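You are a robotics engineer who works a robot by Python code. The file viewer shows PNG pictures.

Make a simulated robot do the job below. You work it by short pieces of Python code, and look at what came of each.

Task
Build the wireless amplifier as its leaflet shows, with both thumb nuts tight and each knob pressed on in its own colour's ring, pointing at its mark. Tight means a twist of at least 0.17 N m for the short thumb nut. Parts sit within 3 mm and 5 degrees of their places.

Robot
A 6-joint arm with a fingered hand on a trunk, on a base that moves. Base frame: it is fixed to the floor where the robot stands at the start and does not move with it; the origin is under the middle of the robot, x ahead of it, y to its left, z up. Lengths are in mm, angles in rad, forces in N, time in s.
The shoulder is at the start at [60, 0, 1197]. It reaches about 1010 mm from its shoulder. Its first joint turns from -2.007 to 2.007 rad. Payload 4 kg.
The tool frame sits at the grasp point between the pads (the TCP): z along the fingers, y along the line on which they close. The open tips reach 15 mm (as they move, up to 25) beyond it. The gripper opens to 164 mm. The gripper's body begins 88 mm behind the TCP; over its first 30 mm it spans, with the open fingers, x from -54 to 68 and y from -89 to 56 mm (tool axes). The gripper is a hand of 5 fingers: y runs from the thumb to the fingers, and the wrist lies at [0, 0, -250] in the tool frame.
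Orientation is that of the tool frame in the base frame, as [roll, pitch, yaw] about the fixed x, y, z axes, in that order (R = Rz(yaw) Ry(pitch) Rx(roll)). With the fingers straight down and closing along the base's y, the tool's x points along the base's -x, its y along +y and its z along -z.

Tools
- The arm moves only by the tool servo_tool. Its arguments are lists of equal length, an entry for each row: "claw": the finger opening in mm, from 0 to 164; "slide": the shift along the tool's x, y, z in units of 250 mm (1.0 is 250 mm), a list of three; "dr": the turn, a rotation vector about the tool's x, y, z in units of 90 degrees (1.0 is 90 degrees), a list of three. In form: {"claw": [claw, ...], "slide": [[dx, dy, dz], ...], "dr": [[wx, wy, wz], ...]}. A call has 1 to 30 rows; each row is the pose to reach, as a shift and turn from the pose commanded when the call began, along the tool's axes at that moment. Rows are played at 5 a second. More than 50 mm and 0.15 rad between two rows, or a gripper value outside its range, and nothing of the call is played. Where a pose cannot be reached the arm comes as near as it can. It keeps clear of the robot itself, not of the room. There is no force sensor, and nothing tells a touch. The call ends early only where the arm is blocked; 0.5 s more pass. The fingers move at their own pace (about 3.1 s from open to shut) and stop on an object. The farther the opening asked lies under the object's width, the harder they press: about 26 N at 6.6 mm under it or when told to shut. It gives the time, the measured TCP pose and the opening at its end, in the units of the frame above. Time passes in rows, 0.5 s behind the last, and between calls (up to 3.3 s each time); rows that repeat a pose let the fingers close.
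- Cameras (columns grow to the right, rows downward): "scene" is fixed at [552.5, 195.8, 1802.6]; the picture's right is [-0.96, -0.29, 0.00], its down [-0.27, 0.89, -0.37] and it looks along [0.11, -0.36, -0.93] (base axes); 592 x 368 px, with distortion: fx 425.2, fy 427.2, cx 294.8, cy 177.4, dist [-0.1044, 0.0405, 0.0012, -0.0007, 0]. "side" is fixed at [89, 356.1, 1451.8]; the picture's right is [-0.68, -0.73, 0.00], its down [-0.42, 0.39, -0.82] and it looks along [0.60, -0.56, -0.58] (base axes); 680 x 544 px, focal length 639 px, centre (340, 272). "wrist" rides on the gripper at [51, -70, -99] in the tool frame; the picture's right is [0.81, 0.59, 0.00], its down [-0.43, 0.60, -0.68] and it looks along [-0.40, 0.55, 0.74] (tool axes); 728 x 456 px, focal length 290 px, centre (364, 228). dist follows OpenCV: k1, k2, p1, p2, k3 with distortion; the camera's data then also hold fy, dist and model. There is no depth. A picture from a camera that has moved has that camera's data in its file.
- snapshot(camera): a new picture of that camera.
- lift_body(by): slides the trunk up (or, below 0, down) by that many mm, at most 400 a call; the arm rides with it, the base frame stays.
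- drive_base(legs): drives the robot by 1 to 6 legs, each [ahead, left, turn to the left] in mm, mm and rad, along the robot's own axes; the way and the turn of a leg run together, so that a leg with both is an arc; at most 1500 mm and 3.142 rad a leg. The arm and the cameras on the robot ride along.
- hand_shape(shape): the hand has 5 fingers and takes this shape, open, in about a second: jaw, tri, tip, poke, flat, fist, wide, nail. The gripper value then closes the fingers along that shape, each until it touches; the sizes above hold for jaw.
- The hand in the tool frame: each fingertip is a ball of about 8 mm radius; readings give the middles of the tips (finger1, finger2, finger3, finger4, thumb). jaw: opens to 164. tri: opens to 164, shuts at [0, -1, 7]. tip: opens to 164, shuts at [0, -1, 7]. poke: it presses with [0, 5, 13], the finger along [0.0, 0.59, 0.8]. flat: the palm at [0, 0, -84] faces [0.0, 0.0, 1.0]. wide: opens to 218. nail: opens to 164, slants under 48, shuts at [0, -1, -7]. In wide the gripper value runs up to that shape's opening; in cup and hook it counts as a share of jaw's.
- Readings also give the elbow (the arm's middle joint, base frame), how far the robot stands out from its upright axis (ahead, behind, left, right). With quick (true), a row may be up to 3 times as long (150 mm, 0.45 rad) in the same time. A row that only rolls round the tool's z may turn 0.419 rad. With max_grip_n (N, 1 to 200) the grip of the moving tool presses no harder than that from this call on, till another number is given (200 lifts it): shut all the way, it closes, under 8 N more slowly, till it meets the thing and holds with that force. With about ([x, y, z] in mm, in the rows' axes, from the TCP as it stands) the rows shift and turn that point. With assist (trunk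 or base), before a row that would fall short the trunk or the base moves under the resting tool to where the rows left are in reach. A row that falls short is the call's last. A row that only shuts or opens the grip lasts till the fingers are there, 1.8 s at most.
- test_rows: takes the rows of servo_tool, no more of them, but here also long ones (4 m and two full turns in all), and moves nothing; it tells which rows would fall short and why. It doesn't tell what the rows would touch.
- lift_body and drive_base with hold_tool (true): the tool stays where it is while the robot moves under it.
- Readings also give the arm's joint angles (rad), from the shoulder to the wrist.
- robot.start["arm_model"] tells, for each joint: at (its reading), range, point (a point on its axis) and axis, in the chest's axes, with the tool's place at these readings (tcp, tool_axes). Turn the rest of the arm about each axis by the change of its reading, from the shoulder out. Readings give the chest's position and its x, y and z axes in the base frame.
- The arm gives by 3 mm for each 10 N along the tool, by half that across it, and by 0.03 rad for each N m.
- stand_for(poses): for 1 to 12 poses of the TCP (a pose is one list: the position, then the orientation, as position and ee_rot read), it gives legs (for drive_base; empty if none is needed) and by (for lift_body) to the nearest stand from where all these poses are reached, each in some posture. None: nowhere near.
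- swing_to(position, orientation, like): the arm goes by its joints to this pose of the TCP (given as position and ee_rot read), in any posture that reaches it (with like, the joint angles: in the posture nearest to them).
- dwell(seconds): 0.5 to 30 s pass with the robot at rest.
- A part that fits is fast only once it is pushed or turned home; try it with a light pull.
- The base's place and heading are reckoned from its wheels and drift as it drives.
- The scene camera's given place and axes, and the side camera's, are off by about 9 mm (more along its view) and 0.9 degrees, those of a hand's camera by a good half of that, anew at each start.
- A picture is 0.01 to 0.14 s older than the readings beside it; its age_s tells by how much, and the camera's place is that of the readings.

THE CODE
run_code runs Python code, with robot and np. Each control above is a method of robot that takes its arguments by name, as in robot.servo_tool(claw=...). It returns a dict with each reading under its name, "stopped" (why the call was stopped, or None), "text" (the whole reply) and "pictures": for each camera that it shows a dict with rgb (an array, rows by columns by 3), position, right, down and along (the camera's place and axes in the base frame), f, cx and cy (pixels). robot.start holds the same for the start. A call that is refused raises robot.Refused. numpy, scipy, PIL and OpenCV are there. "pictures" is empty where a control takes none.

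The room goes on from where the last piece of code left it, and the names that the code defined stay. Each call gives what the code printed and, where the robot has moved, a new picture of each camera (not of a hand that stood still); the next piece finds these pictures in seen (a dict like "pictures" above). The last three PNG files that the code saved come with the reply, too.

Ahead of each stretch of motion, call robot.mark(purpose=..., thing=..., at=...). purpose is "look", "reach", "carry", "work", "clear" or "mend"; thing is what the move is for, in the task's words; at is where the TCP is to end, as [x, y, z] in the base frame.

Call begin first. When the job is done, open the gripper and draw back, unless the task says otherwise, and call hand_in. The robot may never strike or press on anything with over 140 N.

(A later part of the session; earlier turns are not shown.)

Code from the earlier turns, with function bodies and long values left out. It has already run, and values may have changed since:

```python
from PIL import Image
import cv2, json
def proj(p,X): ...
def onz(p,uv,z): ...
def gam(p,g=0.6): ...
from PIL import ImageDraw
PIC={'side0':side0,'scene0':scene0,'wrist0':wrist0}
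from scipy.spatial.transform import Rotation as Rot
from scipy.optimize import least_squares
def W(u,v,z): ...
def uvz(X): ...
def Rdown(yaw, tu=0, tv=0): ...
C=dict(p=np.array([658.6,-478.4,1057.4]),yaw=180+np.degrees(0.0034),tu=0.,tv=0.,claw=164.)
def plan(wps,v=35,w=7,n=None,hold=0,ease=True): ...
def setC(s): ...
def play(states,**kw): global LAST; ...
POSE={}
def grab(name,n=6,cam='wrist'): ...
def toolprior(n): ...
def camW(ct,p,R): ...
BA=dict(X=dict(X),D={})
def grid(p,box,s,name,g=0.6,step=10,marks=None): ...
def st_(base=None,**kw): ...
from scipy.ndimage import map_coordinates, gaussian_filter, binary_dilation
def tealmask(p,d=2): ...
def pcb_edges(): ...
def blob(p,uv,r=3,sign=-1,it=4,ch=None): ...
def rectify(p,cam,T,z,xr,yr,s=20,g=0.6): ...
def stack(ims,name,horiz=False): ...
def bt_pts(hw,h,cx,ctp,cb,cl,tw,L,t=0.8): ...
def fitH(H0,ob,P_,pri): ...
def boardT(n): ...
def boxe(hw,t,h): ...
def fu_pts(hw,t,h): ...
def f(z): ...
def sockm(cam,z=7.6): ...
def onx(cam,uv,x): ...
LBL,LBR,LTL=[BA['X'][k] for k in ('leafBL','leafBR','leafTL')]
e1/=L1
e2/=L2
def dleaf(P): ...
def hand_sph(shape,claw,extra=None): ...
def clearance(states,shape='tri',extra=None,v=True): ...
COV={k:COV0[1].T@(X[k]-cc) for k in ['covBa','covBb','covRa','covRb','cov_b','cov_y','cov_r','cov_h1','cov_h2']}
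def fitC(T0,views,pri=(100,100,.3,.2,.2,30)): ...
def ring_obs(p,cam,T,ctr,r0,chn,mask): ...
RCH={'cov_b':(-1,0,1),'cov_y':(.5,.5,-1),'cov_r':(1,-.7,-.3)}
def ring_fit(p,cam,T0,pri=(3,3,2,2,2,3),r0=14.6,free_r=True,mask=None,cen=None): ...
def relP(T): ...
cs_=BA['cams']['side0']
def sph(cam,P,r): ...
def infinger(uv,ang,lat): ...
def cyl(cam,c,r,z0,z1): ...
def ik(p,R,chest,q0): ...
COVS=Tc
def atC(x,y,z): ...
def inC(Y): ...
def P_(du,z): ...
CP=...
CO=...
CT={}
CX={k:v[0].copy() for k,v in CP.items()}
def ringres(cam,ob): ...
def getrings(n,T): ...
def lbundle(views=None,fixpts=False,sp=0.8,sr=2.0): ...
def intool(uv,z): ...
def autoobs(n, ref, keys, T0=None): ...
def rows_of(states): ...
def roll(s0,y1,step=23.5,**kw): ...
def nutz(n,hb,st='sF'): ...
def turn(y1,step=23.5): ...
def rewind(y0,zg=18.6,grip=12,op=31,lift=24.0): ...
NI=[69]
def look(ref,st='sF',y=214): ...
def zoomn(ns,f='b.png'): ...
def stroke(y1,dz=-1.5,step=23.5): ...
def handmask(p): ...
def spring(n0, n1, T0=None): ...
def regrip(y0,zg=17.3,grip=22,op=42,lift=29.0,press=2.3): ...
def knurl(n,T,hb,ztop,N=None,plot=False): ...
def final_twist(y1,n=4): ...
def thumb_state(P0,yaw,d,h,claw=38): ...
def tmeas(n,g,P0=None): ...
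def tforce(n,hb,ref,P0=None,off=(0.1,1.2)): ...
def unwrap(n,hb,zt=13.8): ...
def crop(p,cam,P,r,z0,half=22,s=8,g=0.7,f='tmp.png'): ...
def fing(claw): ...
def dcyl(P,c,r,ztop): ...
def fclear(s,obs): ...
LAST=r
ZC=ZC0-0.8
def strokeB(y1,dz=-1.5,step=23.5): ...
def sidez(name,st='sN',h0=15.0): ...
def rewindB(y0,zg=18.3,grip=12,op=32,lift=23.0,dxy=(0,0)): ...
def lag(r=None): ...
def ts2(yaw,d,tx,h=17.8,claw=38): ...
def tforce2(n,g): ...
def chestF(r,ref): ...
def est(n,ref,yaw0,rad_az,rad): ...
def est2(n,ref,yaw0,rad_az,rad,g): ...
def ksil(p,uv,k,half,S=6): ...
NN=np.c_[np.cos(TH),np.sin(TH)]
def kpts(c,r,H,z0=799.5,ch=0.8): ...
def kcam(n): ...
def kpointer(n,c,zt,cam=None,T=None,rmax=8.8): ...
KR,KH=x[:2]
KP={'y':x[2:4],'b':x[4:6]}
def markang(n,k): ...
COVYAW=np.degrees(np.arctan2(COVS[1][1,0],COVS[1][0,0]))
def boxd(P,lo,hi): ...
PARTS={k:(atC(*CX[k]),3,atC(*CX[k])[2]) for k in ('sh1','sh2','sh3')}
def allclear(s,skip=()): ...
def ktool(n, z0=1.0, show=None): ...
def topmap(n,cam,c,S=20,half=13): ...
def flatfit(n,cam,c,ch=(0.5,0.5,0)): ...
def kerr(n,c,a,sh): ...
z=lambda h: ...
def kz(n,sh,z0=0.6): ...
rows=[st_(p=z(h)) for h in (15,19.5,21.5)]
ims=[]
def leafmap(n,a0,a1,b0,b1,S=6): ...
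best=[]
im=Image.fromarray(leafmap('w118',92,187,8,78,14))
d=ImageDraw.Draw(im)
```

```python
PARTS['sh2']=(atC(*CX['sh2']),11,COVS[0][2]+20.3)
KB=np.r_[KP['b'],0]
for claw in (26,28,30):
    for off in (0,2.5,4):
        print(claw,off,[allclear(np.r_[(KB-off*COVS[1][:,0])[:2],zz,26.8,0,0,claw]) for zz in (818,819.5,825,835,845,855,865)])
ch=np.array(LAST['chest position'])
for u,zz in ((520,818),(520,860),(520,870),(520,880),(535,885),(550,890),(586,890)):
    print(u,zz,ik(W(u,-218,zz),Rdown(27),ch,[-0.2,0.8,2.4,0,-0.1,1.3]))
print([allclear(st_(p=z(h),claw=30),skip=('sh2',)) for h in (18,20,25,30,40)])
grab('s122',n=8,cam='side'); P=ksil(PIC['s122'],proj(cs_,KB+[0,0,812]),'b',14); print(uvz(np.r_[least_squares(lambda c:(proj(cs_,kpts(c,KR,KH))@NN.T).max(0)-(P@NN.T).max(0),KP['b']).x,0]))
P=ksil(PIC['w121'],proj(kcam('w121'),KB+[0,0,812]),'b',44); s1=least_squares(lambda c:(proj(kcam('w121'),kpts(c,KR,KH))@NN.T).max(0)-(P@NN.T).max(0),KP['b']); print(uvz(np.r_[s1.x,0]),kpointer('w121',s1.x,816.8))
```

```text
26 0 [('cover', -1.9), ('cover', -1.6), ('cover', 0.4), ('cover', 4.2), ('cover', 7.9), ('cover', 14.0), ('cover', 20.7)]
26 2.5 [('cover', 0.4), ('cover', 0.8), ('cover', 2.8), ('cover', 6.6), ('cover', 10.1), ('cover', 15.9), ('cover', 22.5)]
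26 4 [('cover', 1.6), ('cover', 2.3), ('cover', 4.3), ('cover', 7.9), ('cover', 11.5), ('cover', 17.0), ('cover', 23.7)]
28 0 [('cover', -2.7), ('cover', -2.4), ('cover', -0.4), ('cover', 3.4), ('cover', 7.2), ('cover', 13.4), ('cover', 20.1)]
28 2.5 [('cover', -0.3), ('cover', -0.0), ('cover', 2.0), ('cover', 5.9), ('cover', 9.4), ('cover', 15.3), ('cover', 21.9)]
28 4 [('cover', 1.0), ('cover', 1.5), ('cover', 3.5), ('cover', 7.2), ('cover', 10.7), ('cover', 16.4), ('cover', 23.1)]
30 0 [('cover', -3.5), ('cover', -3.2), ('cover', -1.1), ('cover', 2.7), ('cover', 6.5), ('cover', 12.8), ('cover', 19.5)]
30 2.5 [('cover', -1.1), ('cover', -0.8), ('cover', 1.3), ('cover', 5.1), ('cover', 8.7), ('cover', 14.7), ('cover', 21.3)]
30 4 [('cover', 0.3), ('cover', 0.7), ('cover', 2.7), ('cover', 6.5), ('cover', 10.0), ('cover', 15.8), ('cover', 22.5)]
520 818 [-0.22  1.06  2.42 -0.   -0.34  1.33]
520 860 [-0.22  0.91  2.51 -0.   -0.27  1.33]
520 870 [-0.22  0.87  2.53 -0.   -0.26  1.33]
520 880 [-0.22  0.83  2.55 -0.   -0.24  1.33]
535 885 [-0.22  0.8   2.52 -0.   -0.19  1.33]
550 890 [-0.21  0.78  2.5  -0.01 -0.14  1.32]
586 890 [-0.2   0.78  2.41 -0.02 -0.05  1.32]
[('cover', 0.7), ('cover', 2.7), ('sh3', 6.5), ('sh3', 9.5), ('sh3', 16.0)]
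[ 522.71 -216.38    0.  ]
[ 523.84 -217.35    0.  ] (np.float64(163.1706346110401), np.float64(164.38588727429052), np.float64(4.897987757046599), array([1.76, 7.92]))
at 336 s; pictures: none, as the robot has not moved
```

```python
rows=[st_(p=z(17)),st_(p=z(15.5))]
robot.mark(purpose='work',thing='yellow knob',at=rows[-1][:3].tolist()); play(rows)
rel=[st_(p=z(19.5)),st_(p=z(19.5),claw=33),st_(p=z(26),claw=33),st_(p=z(36),claw=33)]
pb=KB-3.5*COVS[1][:,0]-W(-0.3,1.6,0)
sv=dict(C); setC(rel[-1])
pl=plan([dict(p=W(575,-271,890),claw=31),dict(p=W(538,-235,883),claw=28),dict(p=pb+[0,0,864],claw=28),dict(p=pb+[0,0,850],claw=28)],v=26,w=8)
print([allclear(s) for s in rel[1:]+pl]); C.update(sv)
robot.mark(purpose='clear',thing='yellow knob',at=rel[-1][:3].tolist()); play(rel); grab('w123',n=8)
robot.mark(purpose='reach',thing='blue knob',at=pl[-1][:3].tolist()); play(pl); grab('w124',n=8); grab('s124',n=10,cam='side'); NI[0]=125
CO['w123']={}; lbundle(['w123'],True); lbundle(['w123'],True); CO['w124']={}; lbundle(['w124'],True); lbundle(['w124'],True)
crop(PIC['w124'],kcam('w124'),KB+[0,0,816.8],KR,799.5,half=50,s=7,f='a.png')
crop(PIC['w123'],kcam('w123'),atC(*CX['sh2'][:2],20),KR,COVS[0][2]+2.8,half=50,s=7,f='b.png')
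print(kpointer('w123',atC(*CX['sh2']),COVS[0][2]+20.3))
```

```text
t337.1 stop=None cmd uvz [ 588.07 -282.26  859.68] yaw 26.8 read-cmd [-0.42  1.55  4.32] [ 1.3 -6.1  4.7] fk-cmd [-2.46  1.2   4.04] [ 2.1 -6.6  2.6] w 17.7
   q [0.01, 0.873, 0.0, 2.36, -0.031, -0.098, 1.124] chest [261.1, -195.4, 1322.7] tips [[14.3, -2.1, 5.1], [9.4, 12.3, 5.6], [-9.8, 13.0, 4.7], [-13.4, -6.2, 5.4], [-0.1, -14.6, 5.2]]
[('cover', 2.2), ('sh2', 2.9), ('sh2', 5.3), ('sh2', 5.6), ('sh2', 8.2), ('sh2', 9.2), ('sh2', 21.6), ('cover', 24.7), ('cover', 18.0), ('cover', 12.6)]
t339.1 stop=None cmd uvz [ 588.07 -282.26  880.18] yaw 26.8 read-cmd [-0.7   0.98 -0.08] [ 2.2 -7.9  4.7] fk-cmd [-0.76  1.87  1.42] [  2.5 -10.1   3.7] w 34.2
   q [0.01, 0.815, 0.0, 2.389, -0.049, -0.073, 1.141] chest [262.0, -194.6, 1323.7] tips [[22.9, -6.7, 5.7], [15.2, 19.4, 6.2], [-16.0, 20.1, 7.8], [-23.8, -7.7, 5.8], [-0.4, -25.2, 5.5]]
t340.8 stop=None cmd uvz [ 520.38 -219.19  850.  ] yaw 26.8 read-cmd [-0.43  1.41  0.8 ] [ 1.3 -6.1  4.7] fk-cmd [-1.23  1.36  1.31] [ 1.9 -7.5  2.6] w 28.4
   q [-0.22, 0.944, 0.0, 2.496, -0.005, -0.307, 1.328] chest [262.3, -194.1, 1323.7] tips [[20.5, -7.9, 5.8], [12.3, 18.3, 6.0], [-12.8, 17.9, 6.7], [-21.2, -7.4, 6.0], [0.5, -22.3, 6.6]]
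out []
w123 true-cmd [-0.53  1.98 -0.22] [ 3.1 -8.8  3.4] tcp in cover [-12.09   1.74  35.68] +- [0.11 0.1  0.2 ] {'cov_b': 45, 'cov_r': 16}
out []
w123 true-cmd [-0.53  1.96 -0.25] [ 3.4 -8.8  3.6] tcp in cover [-12.08   1.72  35.65] +- [0.11 0.1  0.19] {'cov_b': 45, 'cov_r': 16}
out []
w124 true-cmd [-0.75  1.19  0.56] [ 1.8 -6.6  3.2] tcp in cover [-79.14  64.94   6.27] +- [0.8 0.8 0.8] {}
out []
w124 true-cmd [-0.75  1.19  0.56] [ 1.8 -6.6  3.2] tcp in cover [-79.14  64.94   6.27] +- [0.8 0.8 0.8] {}
(np.float64(8.551854851180263), np.float64(7.529709733199907), np.float64(4.81743781849943), array([1.87, 7.51]))
at 341 s; pictures: scene, wrist, side, a.png, b.png
```

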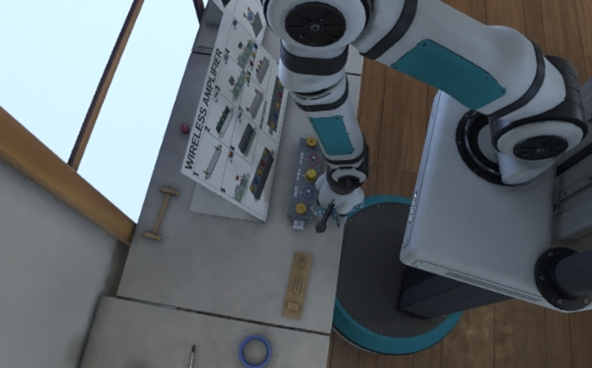

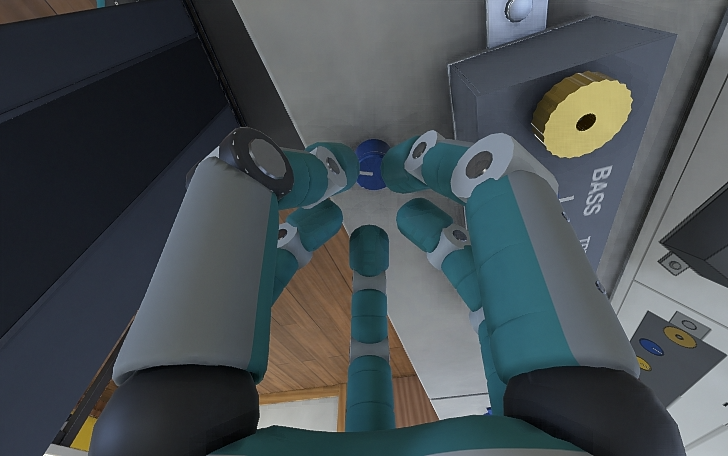

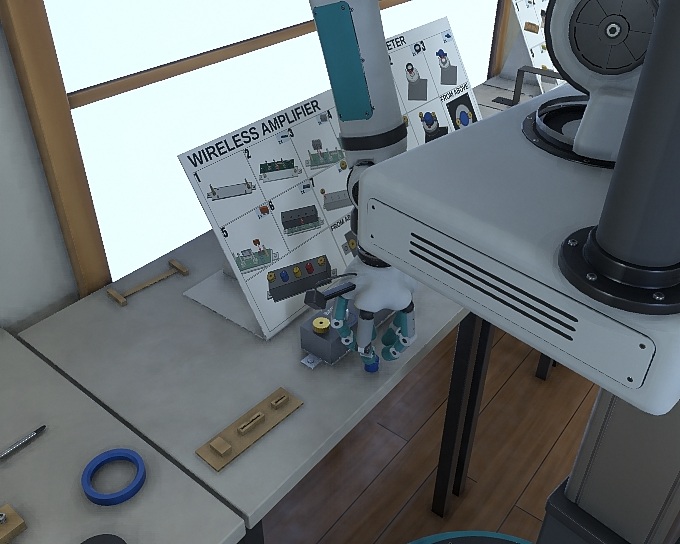

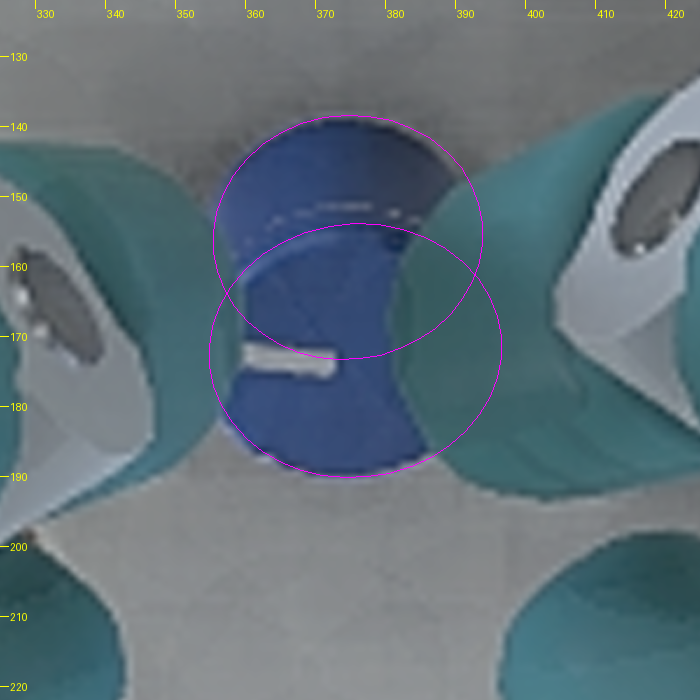

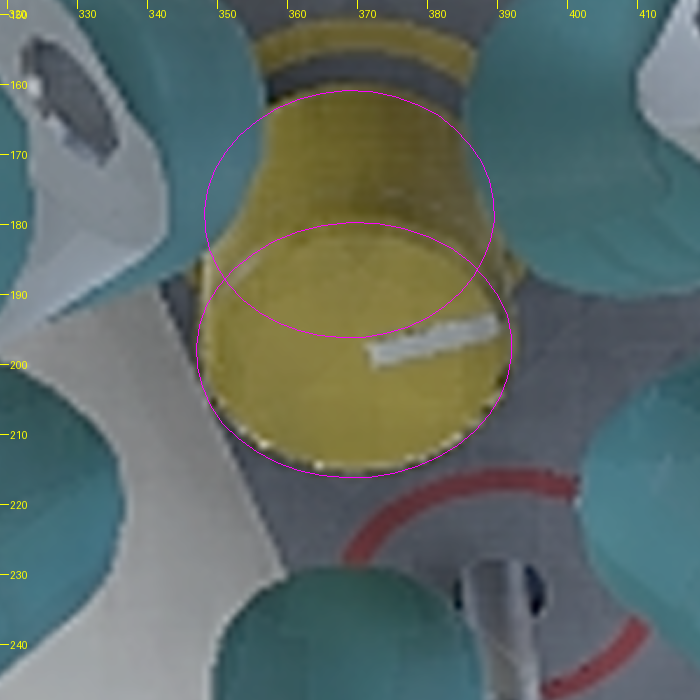

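```python
print(inC(KB+[0,0,816.8]))
pg=C['p']+COVS[1]@np.array([0.4,0.3,0]); pg[2]=818.0
pl=plan([dict(p=pg)],v=13)+[st_(p=pg,claw=8)]
robot.mark(purpose='reach',thing='blue knob',at=pg.tolist())
play(pl,max_grip_n=14); grab('w125',n=8); NI[0]=126
KCUR='b'; c,a=ktool('w125',1.0,'a.png'); print('azimuth',C['yaw']-a)
```

```text
[-75.17  65.35 -27.49]
t343.4 stop=None cmd uvz [ 520.78 -218.88  818.  ] yaw 26.8 read-cmd [-0.7   0.58 -1.  ] [ 2.2 -7.9  4.7] fk-cmd [0.09 1.23 0.65] [  2.8 -10.4   2.5] w 16.3
   q [-0.22, 1.059, 0.0, 2.424, -0.005, -0.353, 1.328] chest [262.2, -194.1, 1323.7] tips [[15.6, -4.9, 6.1], [8.6, 12.9, 5.9], [-8.8, 12.8, 6.2], [-13.4, -4.6, 5.7], [0.4, -15.8, 5.9]]
w125 centre [-0.14  1.34  1.  ] n 41 rms 0.22 pointer tool angle -136.7 / -135.6 at r 4.59 [1.8 7.8]
azimuth 163.57839136976935
at 343 s; pictures: scene, wrist, side, a.png
```

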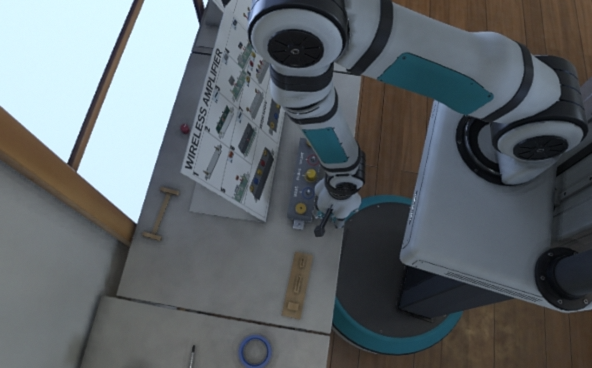

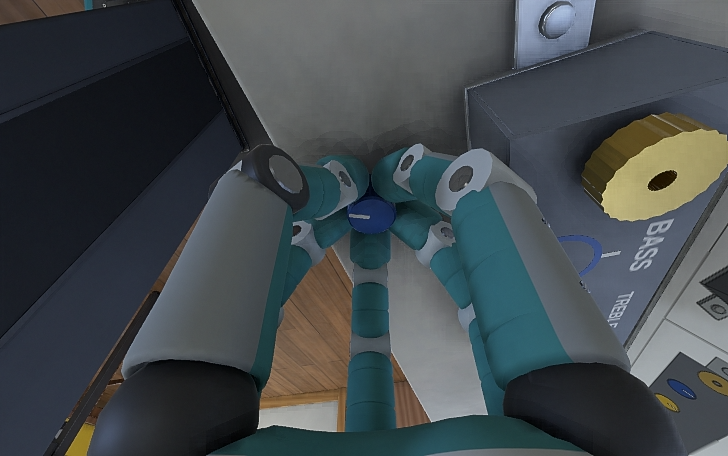

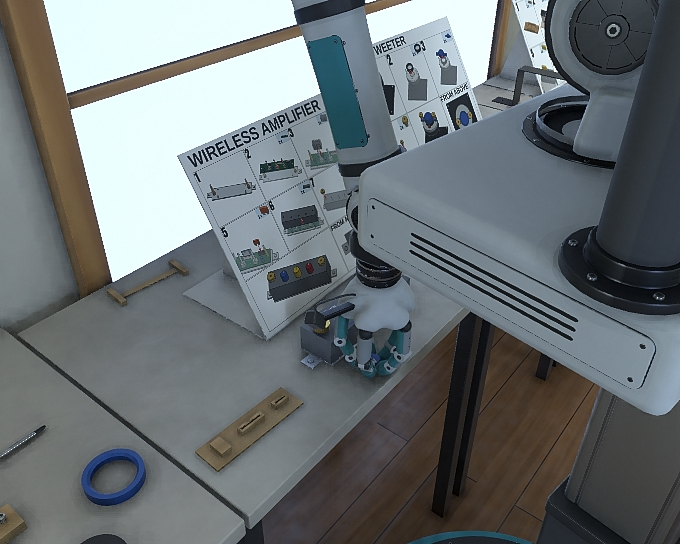

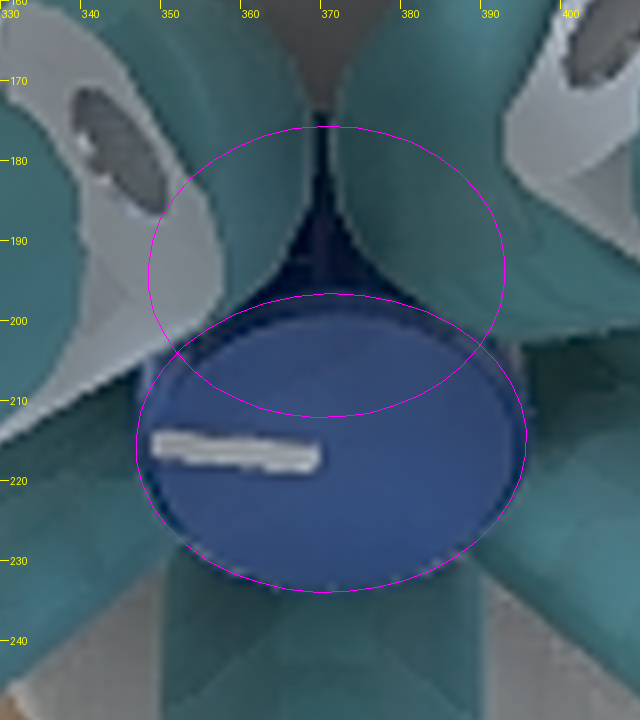

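```python
Yp=COVYAW+a+360; S1=atC(*CX['sh1']); ph=S1-W(0.0,1.2,0)-Rdown(Yp)@np.r_[c[:2],0]; ph[2]=ZC+39
p0=C['p'].copy(); y0=C['yaw']
rows=[st_(p=p0+[0,0,6]),st_(p=p0+[0,0,20]),st_(p=p0+[0,0,38],yaw=y0+2),st_(p=W(526,-220,874),yaw=y0+9),st_(p=W(544,-226,885),yaw=y0+17),st_(p=W(566,-233,887),yaw=y0+25),st_(p=ph+W(-5,1,2),yaw=y0+33),st_(p=ph,yaw=y0+41)]
rows+=roll(rows[-1],Yp)
print([allclear(st_(s,claw=16.5)) for s in rows],clearance(rows,'jaw',v=False))
robot.mark(purpose='carry',thing='blue knob',at=ph.tolist())
play(rows); grab('w126',n=10); NI[0]=127; grab('s126',n=10,cam='side')
CO['w126']={}; lbundle(['w126'],True); lbundle(['w126'],True); c,a=ktool('w126',0.7,'b.png')
def showfit(n,box=(180,0,560,300),s=3.5):
    cam=kcam(n); t=np.linspace(0,2*np.pi,60); P=np.array([atC(*v) for v in CX.values()]); P=P[(P-cam['position'])@cam['along']>10]
    mk=[proj(cam,p_) for p_ in P]+[proj(cam,[atC(-11.9+13.74*np.cos(a_),y+13.74*np.sin(a_),0) for a_ in t]) for y in (-44.05,0,44.05)]
    grid(PIC[n],box,s,'a.png',step=20,marks=mk)
showfit('w126')
```

```text
[('cover', 6.2), ('cover', 11.4), ('cover', 19.2), ('sh1', 25.8), ('sh1', 20.0), ('sh1', 9.7), ('sh1', 10.0), ('sh1', 9.4), ('sh1', 9.3), ('sh2', 8.7), ('sh2', 8.6), ('sh1', 9.3), ('sh2', 8.9), ('sh2', 8.5), ('sh1', 9.3), ('sh1', 9.2)] 90.32563495178267
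t347.1 stop=None cmd uvz [ 587.48 -240.41  883.18] yaw 232.0 read-cmd [-0.08  1.03  0.32] [ 2.3 -5.1  0.5] fk-cmd [-0.8   1.24  0.81] [ 3.1 -4.4  0.3] w 16.4
   q [-0.127, 0.806, 0.0, 2.4, -0.052, -0.07, -2.297] chest [262.3, -194.3, 1323.7] tips [[15.6, -4.9, 6.1], [10.9, 13.2, 6.3], [-8.8, 12.8, 6.2], [-14.8, -3.7, 6.3], [0.4, -15.8, 5.9]]
out []
w126 true-cmd [ 0.75 -0.16  0.47] [ 2.9 -4.8  0.4] tcp in cover [-10.86  41.43  39.37] +- [0.16 0.22 0.83] {}
out []
w126 true-cmd [ 0.75 -0.16  0.47] [ 2.9 -4.8  0.4] tcp in cover [-10.86  41.43  39.37] +- [0.16 0.22 0.83] {}
w126 centre [0.2  1.08 0.7 ] n 41 rms 0.14 pointer tool angle -138.1 / -138.8 at r 4.56 [1.7 7.8]
at 347 s; pictures: scene, wrist, side, b.png, a.png
```

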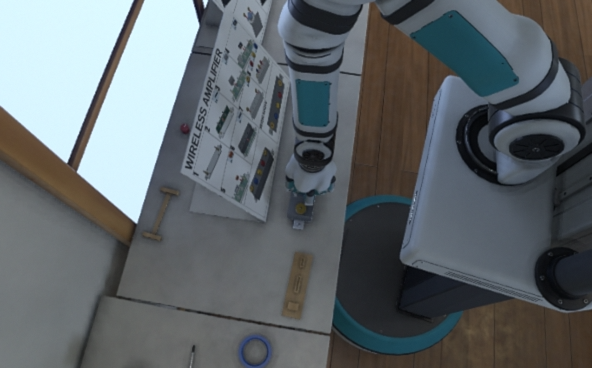

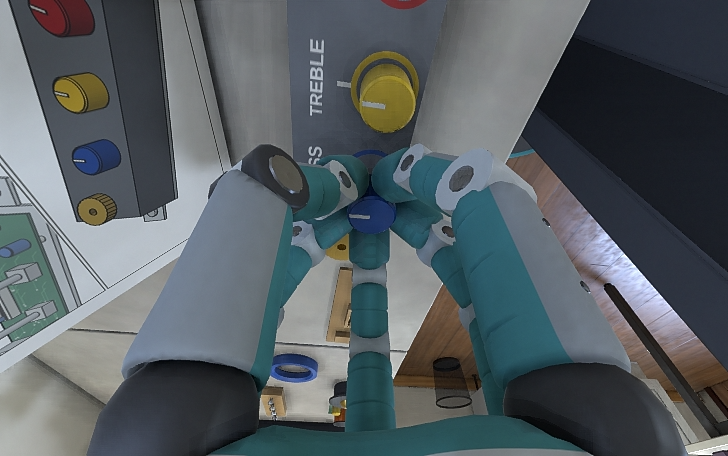

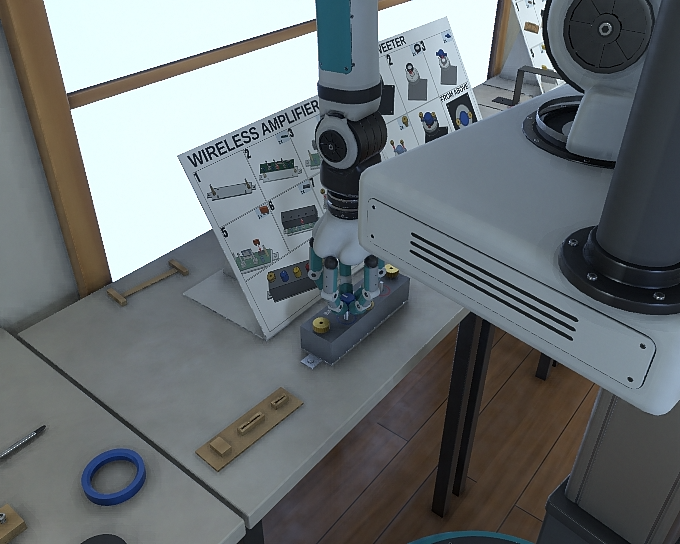

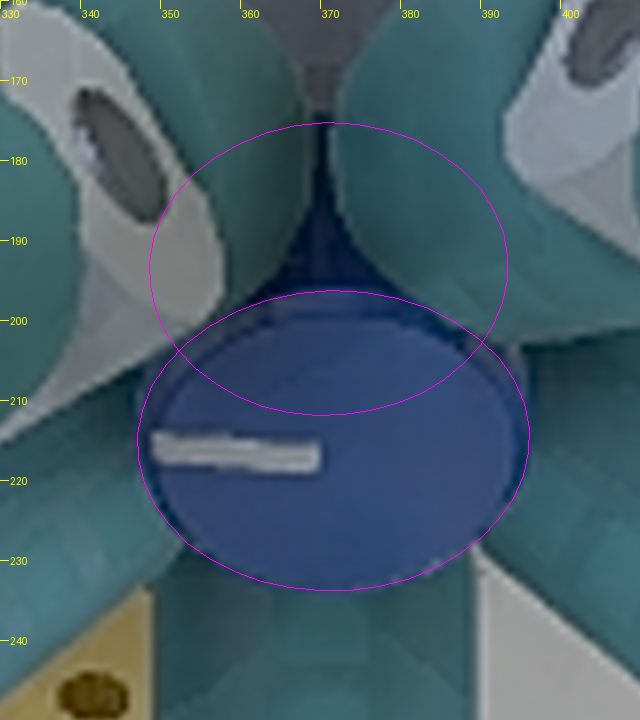

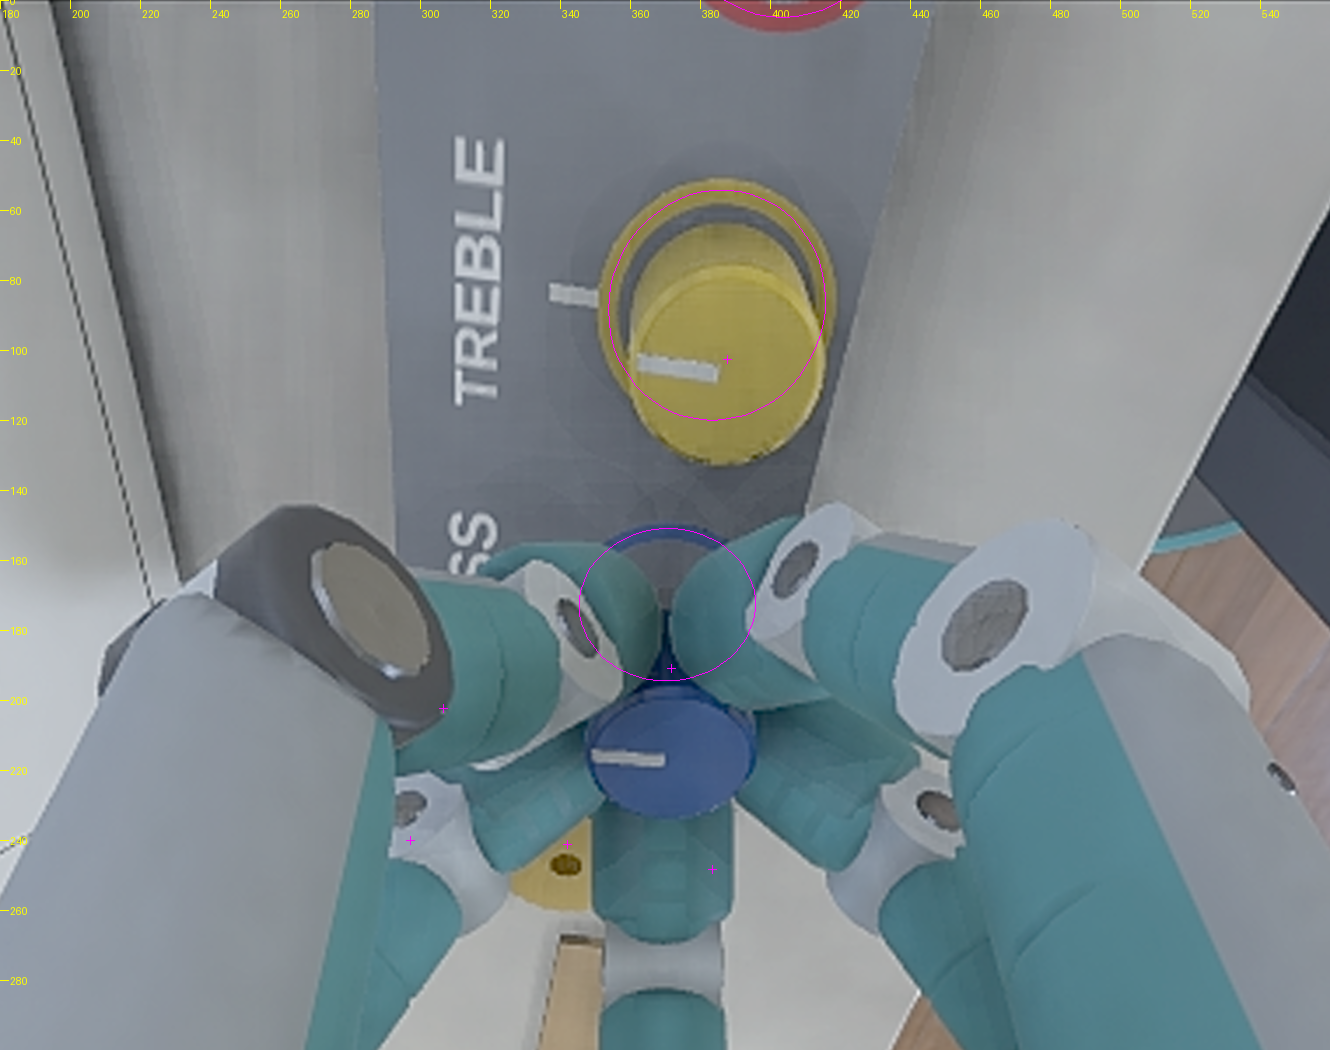

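```python
def outer_obs(n,T,k,r0=15.1):
    p=PIC[n]; cam=camW(BA['ct'],*T); m=tealmask(p,2); img=p['rgb'].astype(float)@np.array(RCH[k]); out=[]
    for a in np.radians(np.arange(0,360,6)):
        if abs((np.degrees(a)+180)%360-180)<10: continue
        rr=np.arange(r0-1.3,r0+1.6,0.04); P=COVS[0]+(COV[k]+np.outer(rr,[np.cos(a),np.sin(a),0]))@COVS[1].T
        if ((P-cam['position'])@cam['along']).min()<10: continue
        uv=proj(cam,P)
        if uv.min()<2 or uv[:,0].max()>726 or uv[:,1].max()>454 or m[uv[:,1].astype(int),uv[:,0].astype(int)].any(): continue
        g=map_coordinates(img,[uv[:,1]-0.5,uv[:,0]-0.5],order=1); hi,lo=g[:8].mean(),g[-8:].mean()
        if hi-lo<15: continue
        # skip rays that pass through a seated knob
        o=inC(cam['position']); q=inC(P[len(rr)//3]); hid=False
        for kk in SEATED:
            for h in np.arange(3,21,2.):
                if np.linalg.norm((q+(o-q)*h/o[2])[:2]-CX[kk][:2])<12.2: hid=True
        if hid: continue
        f=np.clip((g-lo)/(hi-lo),0,1).sum(); out.append(uv[0]+(uv[-1]-uv[0])*(f-0.5)/(len(rr)-1))
    return np.array(out)
def posefit(n,pts,T0=None,v=True):
    pri=toolprior(n); Tf=lambda x:(pri[0]+x[:3],Rot.from_rotvec(x[3:6]/1000).as_matrix()@pri[1]); x=np.r_[np.zeros(6),15.1]
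    T=T0 or CT.get(n,pri)
    for it in range(3):
        ob={k:outer_obs(n,T,k) for k in RCH}; ob={k:o for k,o in ob.items() if len(o)>4}; lm=pts(camW(BA['ct'],*T))
        def f(x):
            cam=camW(BA['ct'],*Tf(x)); o=inC(cam['position']); r=[x[:3]/1.0,x[3:6]/2.0,[(x[6]-RO0)/0.04]]
            for k,uv in ob.items():
                D=(cam['along']+np.outer((uv[:,0]-cam['cx'])/cam['f'],cam['right'])+np.outer((uv[:,1]-cam['cy'])/cam['f'],cam['down']))@COVS[1]
                P=o+D*(-o[2]/D[:,2])[:,None]; r.append((np.linalg.norm(P[:,:2]-COV[k][:2],axis=1)-x[6])/0.3)
            for X_,uv,sg in lm: r.append((proj(cam,atC(*X_))-uv)/sg)
            return np.concatenate(r)
        s=least_squares(f,x,loss='soft_l1',f_scale=1.5); x=s.x; T=Tf(x)
    CT[n]=T; cam=camW(BA['ct'],*T)
    print(n,'true-cmd',uvz(T[0]-POSE[n]['cmd'][:3]),'tcp',inC(T[0]),'+-',np.sqrt(np.diag(np.linalg.inv(s.jac.T@s.jac)))[:3],{k:len(o) for k,o in ob.items()},'r %.2f'%x[6],[(proj(cam,atC(*X_))-uv).round(1).tolist() for X_,uv,sg in lm])
SEATED=[]
# outer ring radius from a well-fitted earlier view
rs=[]
for n in ('w103','w118','w97','w92'):
    cam=kcam(n)
    for k in RCH:
        uv=outer_obs(n,CT[n],k)
        if len(uv)>15: rs.append((n,k,round(float(np.median([np.linalg.norm(inC(onz(cam,u_,COVS[0][2]))[:2]-COV[k][:2]) for u_ in uv])),2)))
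print(rs); RO0=np.median([r[2] for r in rs]); SEATED=['sh2']
def markuv(n,cam,k):
    xs=np.arange(15.6,22,0.1); ys=np.arange(-3,3,0.05); X,Y=np.meshgrid(xs,ys)
    P=COVS[0]+(COV[k]+np.c_[X.ravel(),Y.ravel(),0*X.ravel()])@COVS[1].T; uv=proj(cam,P).reshape(*X.shape,2).astype(np.float32)
    g=cv2.remap(PIC[n]['rgb'].astype(np.float32),uv[...,0]-.5,uv[...,1]-.5,cv2.INTER_CUBIC).min(2); b=np.median(g); w=np.clip(g-b-0.4*(g.max()-b),0,None)
    return (w[...,None]*uv).sum((0,1))/w.sum()
def ktopuv(n,cam,sh,h=20.1,ch=(0.5,0.5,0)):
    c=atC(*CX[sh][:2],h); x=flatfit(n,cam,c,ch); return proj(cam,c+[x[0],x[1],0])
def nutuv(n,cam,st):
    u=blob(PIC[n],proj(cam,atC(*CX[st][:2],13.6)),6,-1); return np.array(blob(PIC[n],u,5,-1))
ptsB=lambda n:(lambda cam:[(np.r_[CX['sh2'][:2],20.1],ktopuv(n,cam,'sh2'),0.7),(np.r_[CX['sN'][:2],13.6],nutuv(n,cam,'sN'),0.4)])
posefit('w126',ptsB('w126')); e,az=kerr('w126',c,a,'sh1')
print('shafts now (w123):',inC(onz(kcam('w123'),(341,100),COVS[0][2]+16)) if False else '')
ims=[]
for n,k in (('w123','sh1'),('w123','sh3')):
    ims.append(crop(PIC[n],kcam(n),atC(*CX[k]),3,COVS[0][2],half=20,s=10,f='b.png'))
T=CT['w126']; cw=T[0]+T[1]@c; ims.append(crop(PIC['s126'],cs_,cw,KR,cw[2]-17.3,half=20,s=10,f='b.png')); stack(ims,'b.png',True)
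```

```text
[('w103', 'cov_b', 15.0), ('w118', 'cov_b', 15.01), ('w118', 'cov_y', 15.06), ('w97', 'cov_y', 15.03), ('w97', 'cov_r', 15.06), ('w92', 'cov_b', 15.07), ('w92', 'cov_y', 15.08), ('w92', 'cov_r', 15.06)]
w126 40 [ 0.28  0.3  10.1 ] mad 0.04
w126 57 [ 0.28  0.09 10.06] mad 0.10
w126 57 [ 0.29  0.05 10.05] mad 0.10
w126 true-cmd [ 0.64 -0.11 -0.47] tcp [-10.97  41.48  38.43] +- [0.11 0.1  0.25] {'cov_b': 10, 'cov_y': 33, 'cov_r': 7} r 15.04 [[0.7, 0.1], [-0.1, -0.2]]
w126 knob - shaft [ 0.61 -1.73] top h 37.73 pointer off 1.40
shafts now (w123):
at 347 s; pictures: b.png
```

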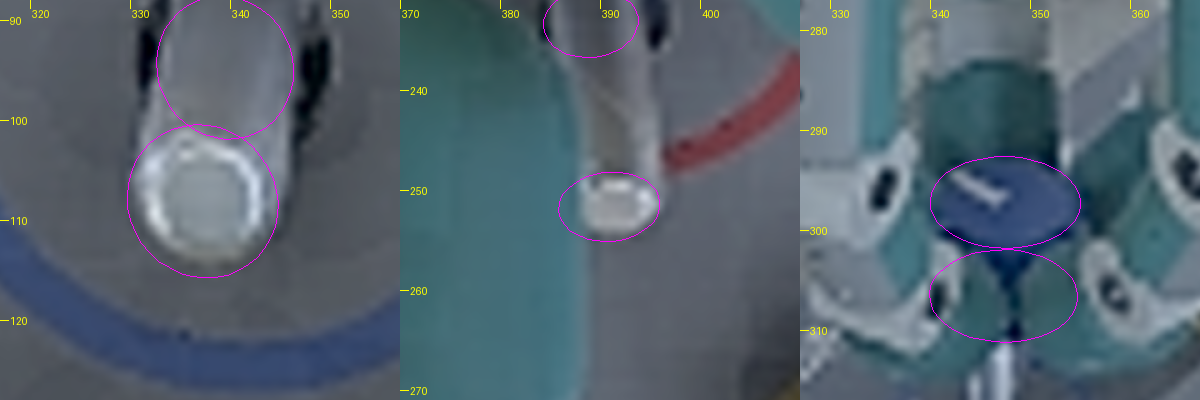

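```python
p1=C['p']-COVS[1]@np.r_[e*[1,0.92],0]; z=lambda h:np.r_[p1[:2],ZC+h]; y1=C['yaw']-az
rows=[st_(p=z(h),yaw=y1) for h in (38.5,36,32.5,29)]
robot.mark(purpose='carry',thing='blue knob',at=rows[-1][:3].tolist())
play(rows); grab('w127',n=8); NI[0]=128
def carryT(n,ref): Tp=toolprior(n); return (Tp[0]+CT[ref][0]-toolprior(ref)[0],Tp[1])
ptsB2=lambda n:(lambda cam:[(np.r_[CX['sh2'][:2],20.1],ktopuv(n,cam,'sh2'),0.7)]+[(np.r_[CX['sN'][:2],13.6],u,0.5) for u in [nutuv(n,cam,'sN')] if np.isfinite(u).all() and np.linalg.norm(u-proj(cam,atC(*CX['sN'][:2],13.6)))<2.5])
posefit('w127',ptsB2('w127'),carryT('w127','w126')); kz('w127','sh1',0.7); showfit('w127')
```

```text
t348.4 stop=None cmd uvz [ 586.85 -238.83  873.18] yaw 230.6 read-cmd [-1.3   2.84  0.92] [ 2.7 -3.   4.9] fk-cmd [-1.04  2.11  1.52] [ 2.  -3.6  6.6] w 16.4
   q [-0.136, 0.838, 0.0, 2.386, -0.03, -0.087, -2.292] chest [262.2, -194.3, 1323.7] tips [[15.6, -4.9, 6.1], [10.9, 13.2, 6.3], [-8.8, 12.8, 6.2], [-14.0, -5.6, 6.2], [0.4, -15.8, 5.9]]
w127 54 [-0.02  0.21 10.07] mad 0.03
w127 52 [ 0.06  0.23 10.04] mad 0.03
w127 52 [ 0.06  0.23 10.04] mad 0.03
w127 true-cmd [ 0.42  0.83 -0.03] tcp [-11.78  44.01  28.88] +- [0.12 0.12 0.3 ] {'cov_b': 7, 'cov_y': 33} r 15.06 [[0.3, -0.6], [-0.3, -0.4]]
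w127 centre [0.23 1.07 0.7 ] n 41 rms 0.15 pointer tool angle -138.2 / -138.0 at r 4.61 [1.8 7.9]
top h on axis 29.11 side miss [-0.15 -0.02]
w127 knob - shaft [-0.23  0.79] top h 28.18 pointer off 0.39
at 349 s; pictures: scene, wrist, side, b.png, a.png
```

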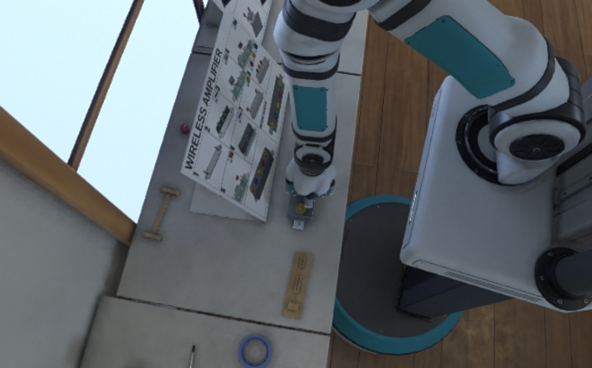

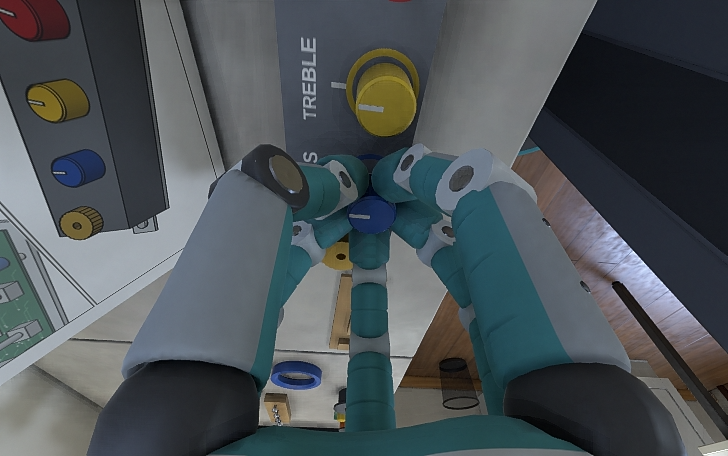

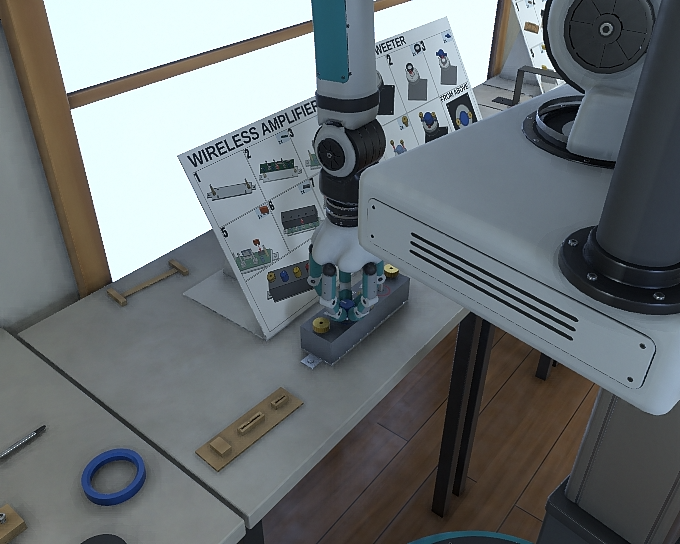

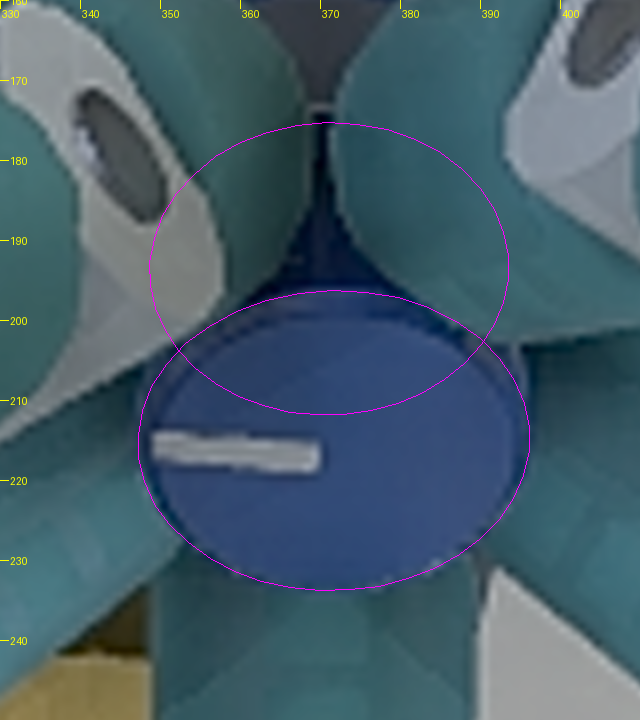

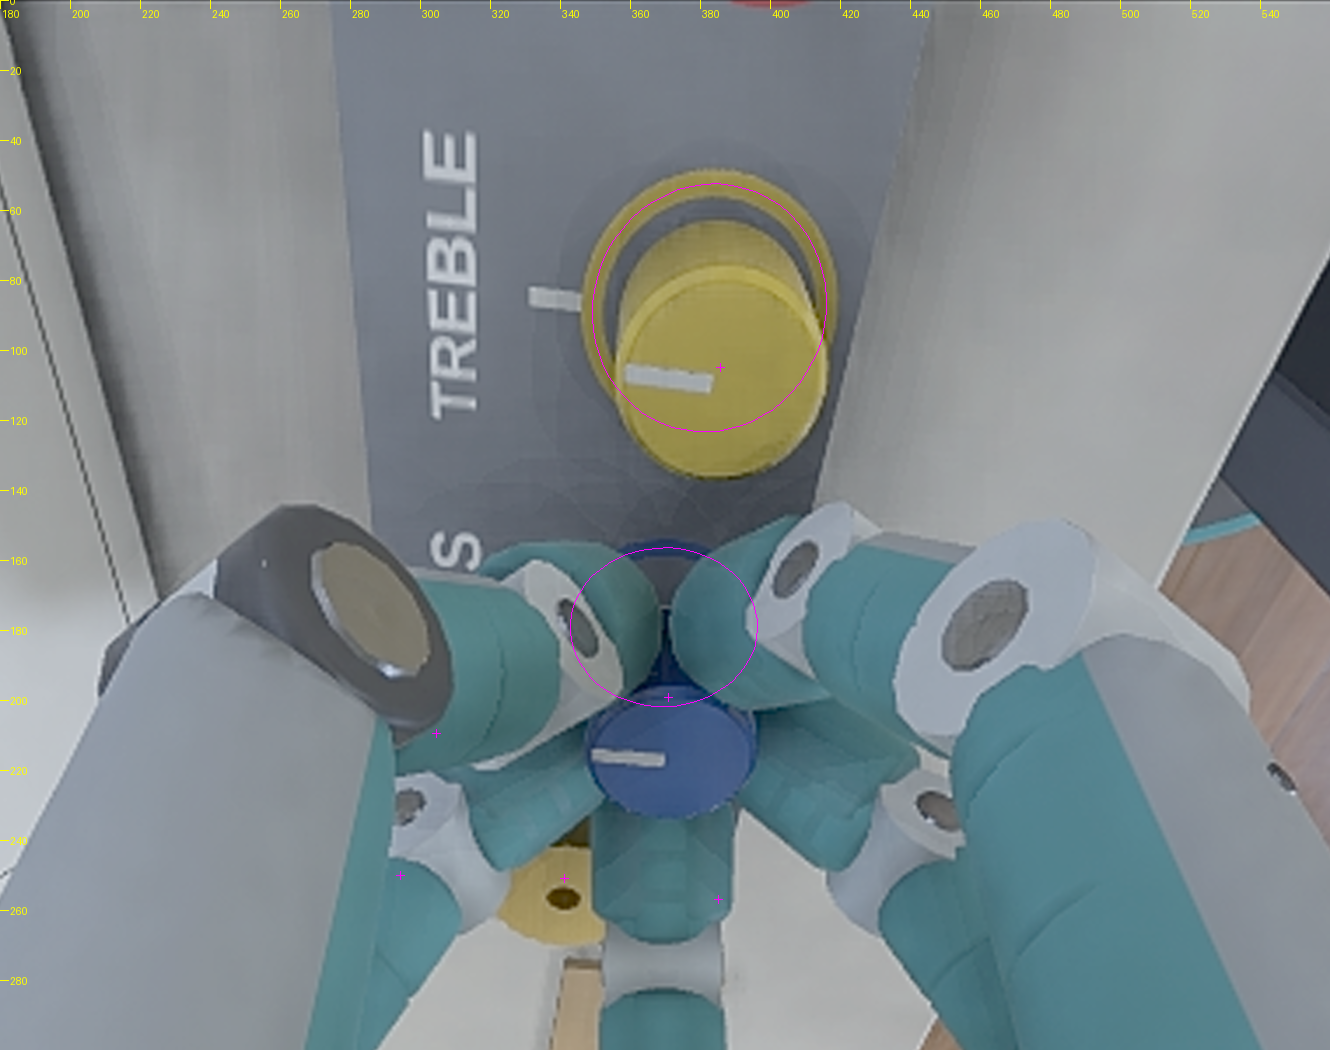

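```python
p1=C['p']+COVS[1]@np.array([0.1,-0.45,0]); z=lambda h:np.r_[p1[:2],ZC+h]
rows=[st_(p=z(h)) for h in (26.5,23,19.5,16,13,11,10.5)]
print([allclear(st_(p=z(18.5),claw=w),skip=('sh1',)) for w in (15,30,33)])
robot.mark(purpose='work',thing='blue knob',at=rows[-1][:3].tolist())
play(rows,max_grip_n=26); grab('w128',n=8); NI[0]=129
posefit('w128',ptsB2('w128'),carryT('w128','w127') if False else None); posefit('w128',ptsB2('w128')); kz('w128','sh1',-1.5); showfit('w128')
```

```text
[('cover', 1.2), ('sN', 0.2), ('sN', -0.6)]
t350.0 stop=None cmd uvz [ 586.96 -239.28  854.68] yaw 230.6 read-cmd [-1.03  1.62  8.42] [ 0.8 -5.3  7.9] fk-cmd [0.68 2.34 9.81] [ 1.6 -5.8  5.7] w 17.6
   q [-0.134, 0.876, 0.0, 2.363, -0.021, -0.103, -2.302] chest [261.6, -193.8, 1324.2] tips [[14.1, -4.4, 4.6], [7.7, 13.1, 5.5], [-9.0, 12.6, 4.7], [-12.8, -5.4, 4.7], [0.7, -15.1, 5.5]]
w128 56 [ 0.07  0.24 10.16] mad 0.11
w128 61 [ 0.11 -0.14  9.91] mad 0.06
w128 58 [ 0.23 -0.17  9.92] mad 0.04
w128 true-cmd [0.69 0.81 7.1 ] tcp [-11.41  43.54  17.5 ] +- [0.11 0.09 0.23] {'cov_b': 7, 'cov_y': 33, 'cov_r': 5} r 15.05 [[0.5, 0.6], [-0.6, 1.2]]
w128 57 [ 0.23 -0.16  9.92] mad 0.05
w128 57 [ 0.24 -0.16  9.92] mad 0.05
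w128 57 [ 0.24 -0.16  9.92] mad 0.05
w128 true-cmd [0.69 0.81 7.1 ] tcp [-11.41  43.54  17.51] +- [0.11 0.09 0.23] {'cov_b': 7, 'cov_y': 33, 'cov_r': 5} r 15.05 [[0.5, 0.6], [-0.6, 1.2]]
w128 centre [ 0.31  1.09 -1.5 ] n 41 rms 0.14 pointer tool angle -133.0 / -134.5 at r 4.67 [1.8 7.7]
top h on axis 19.29 side miss [0.05 0.01]
w128 knob - shaft [0.08 0.25] top h 19.00 pointer off -4.76
at 350 s; pictures: scene, wrist, side, b.png, a.png
```

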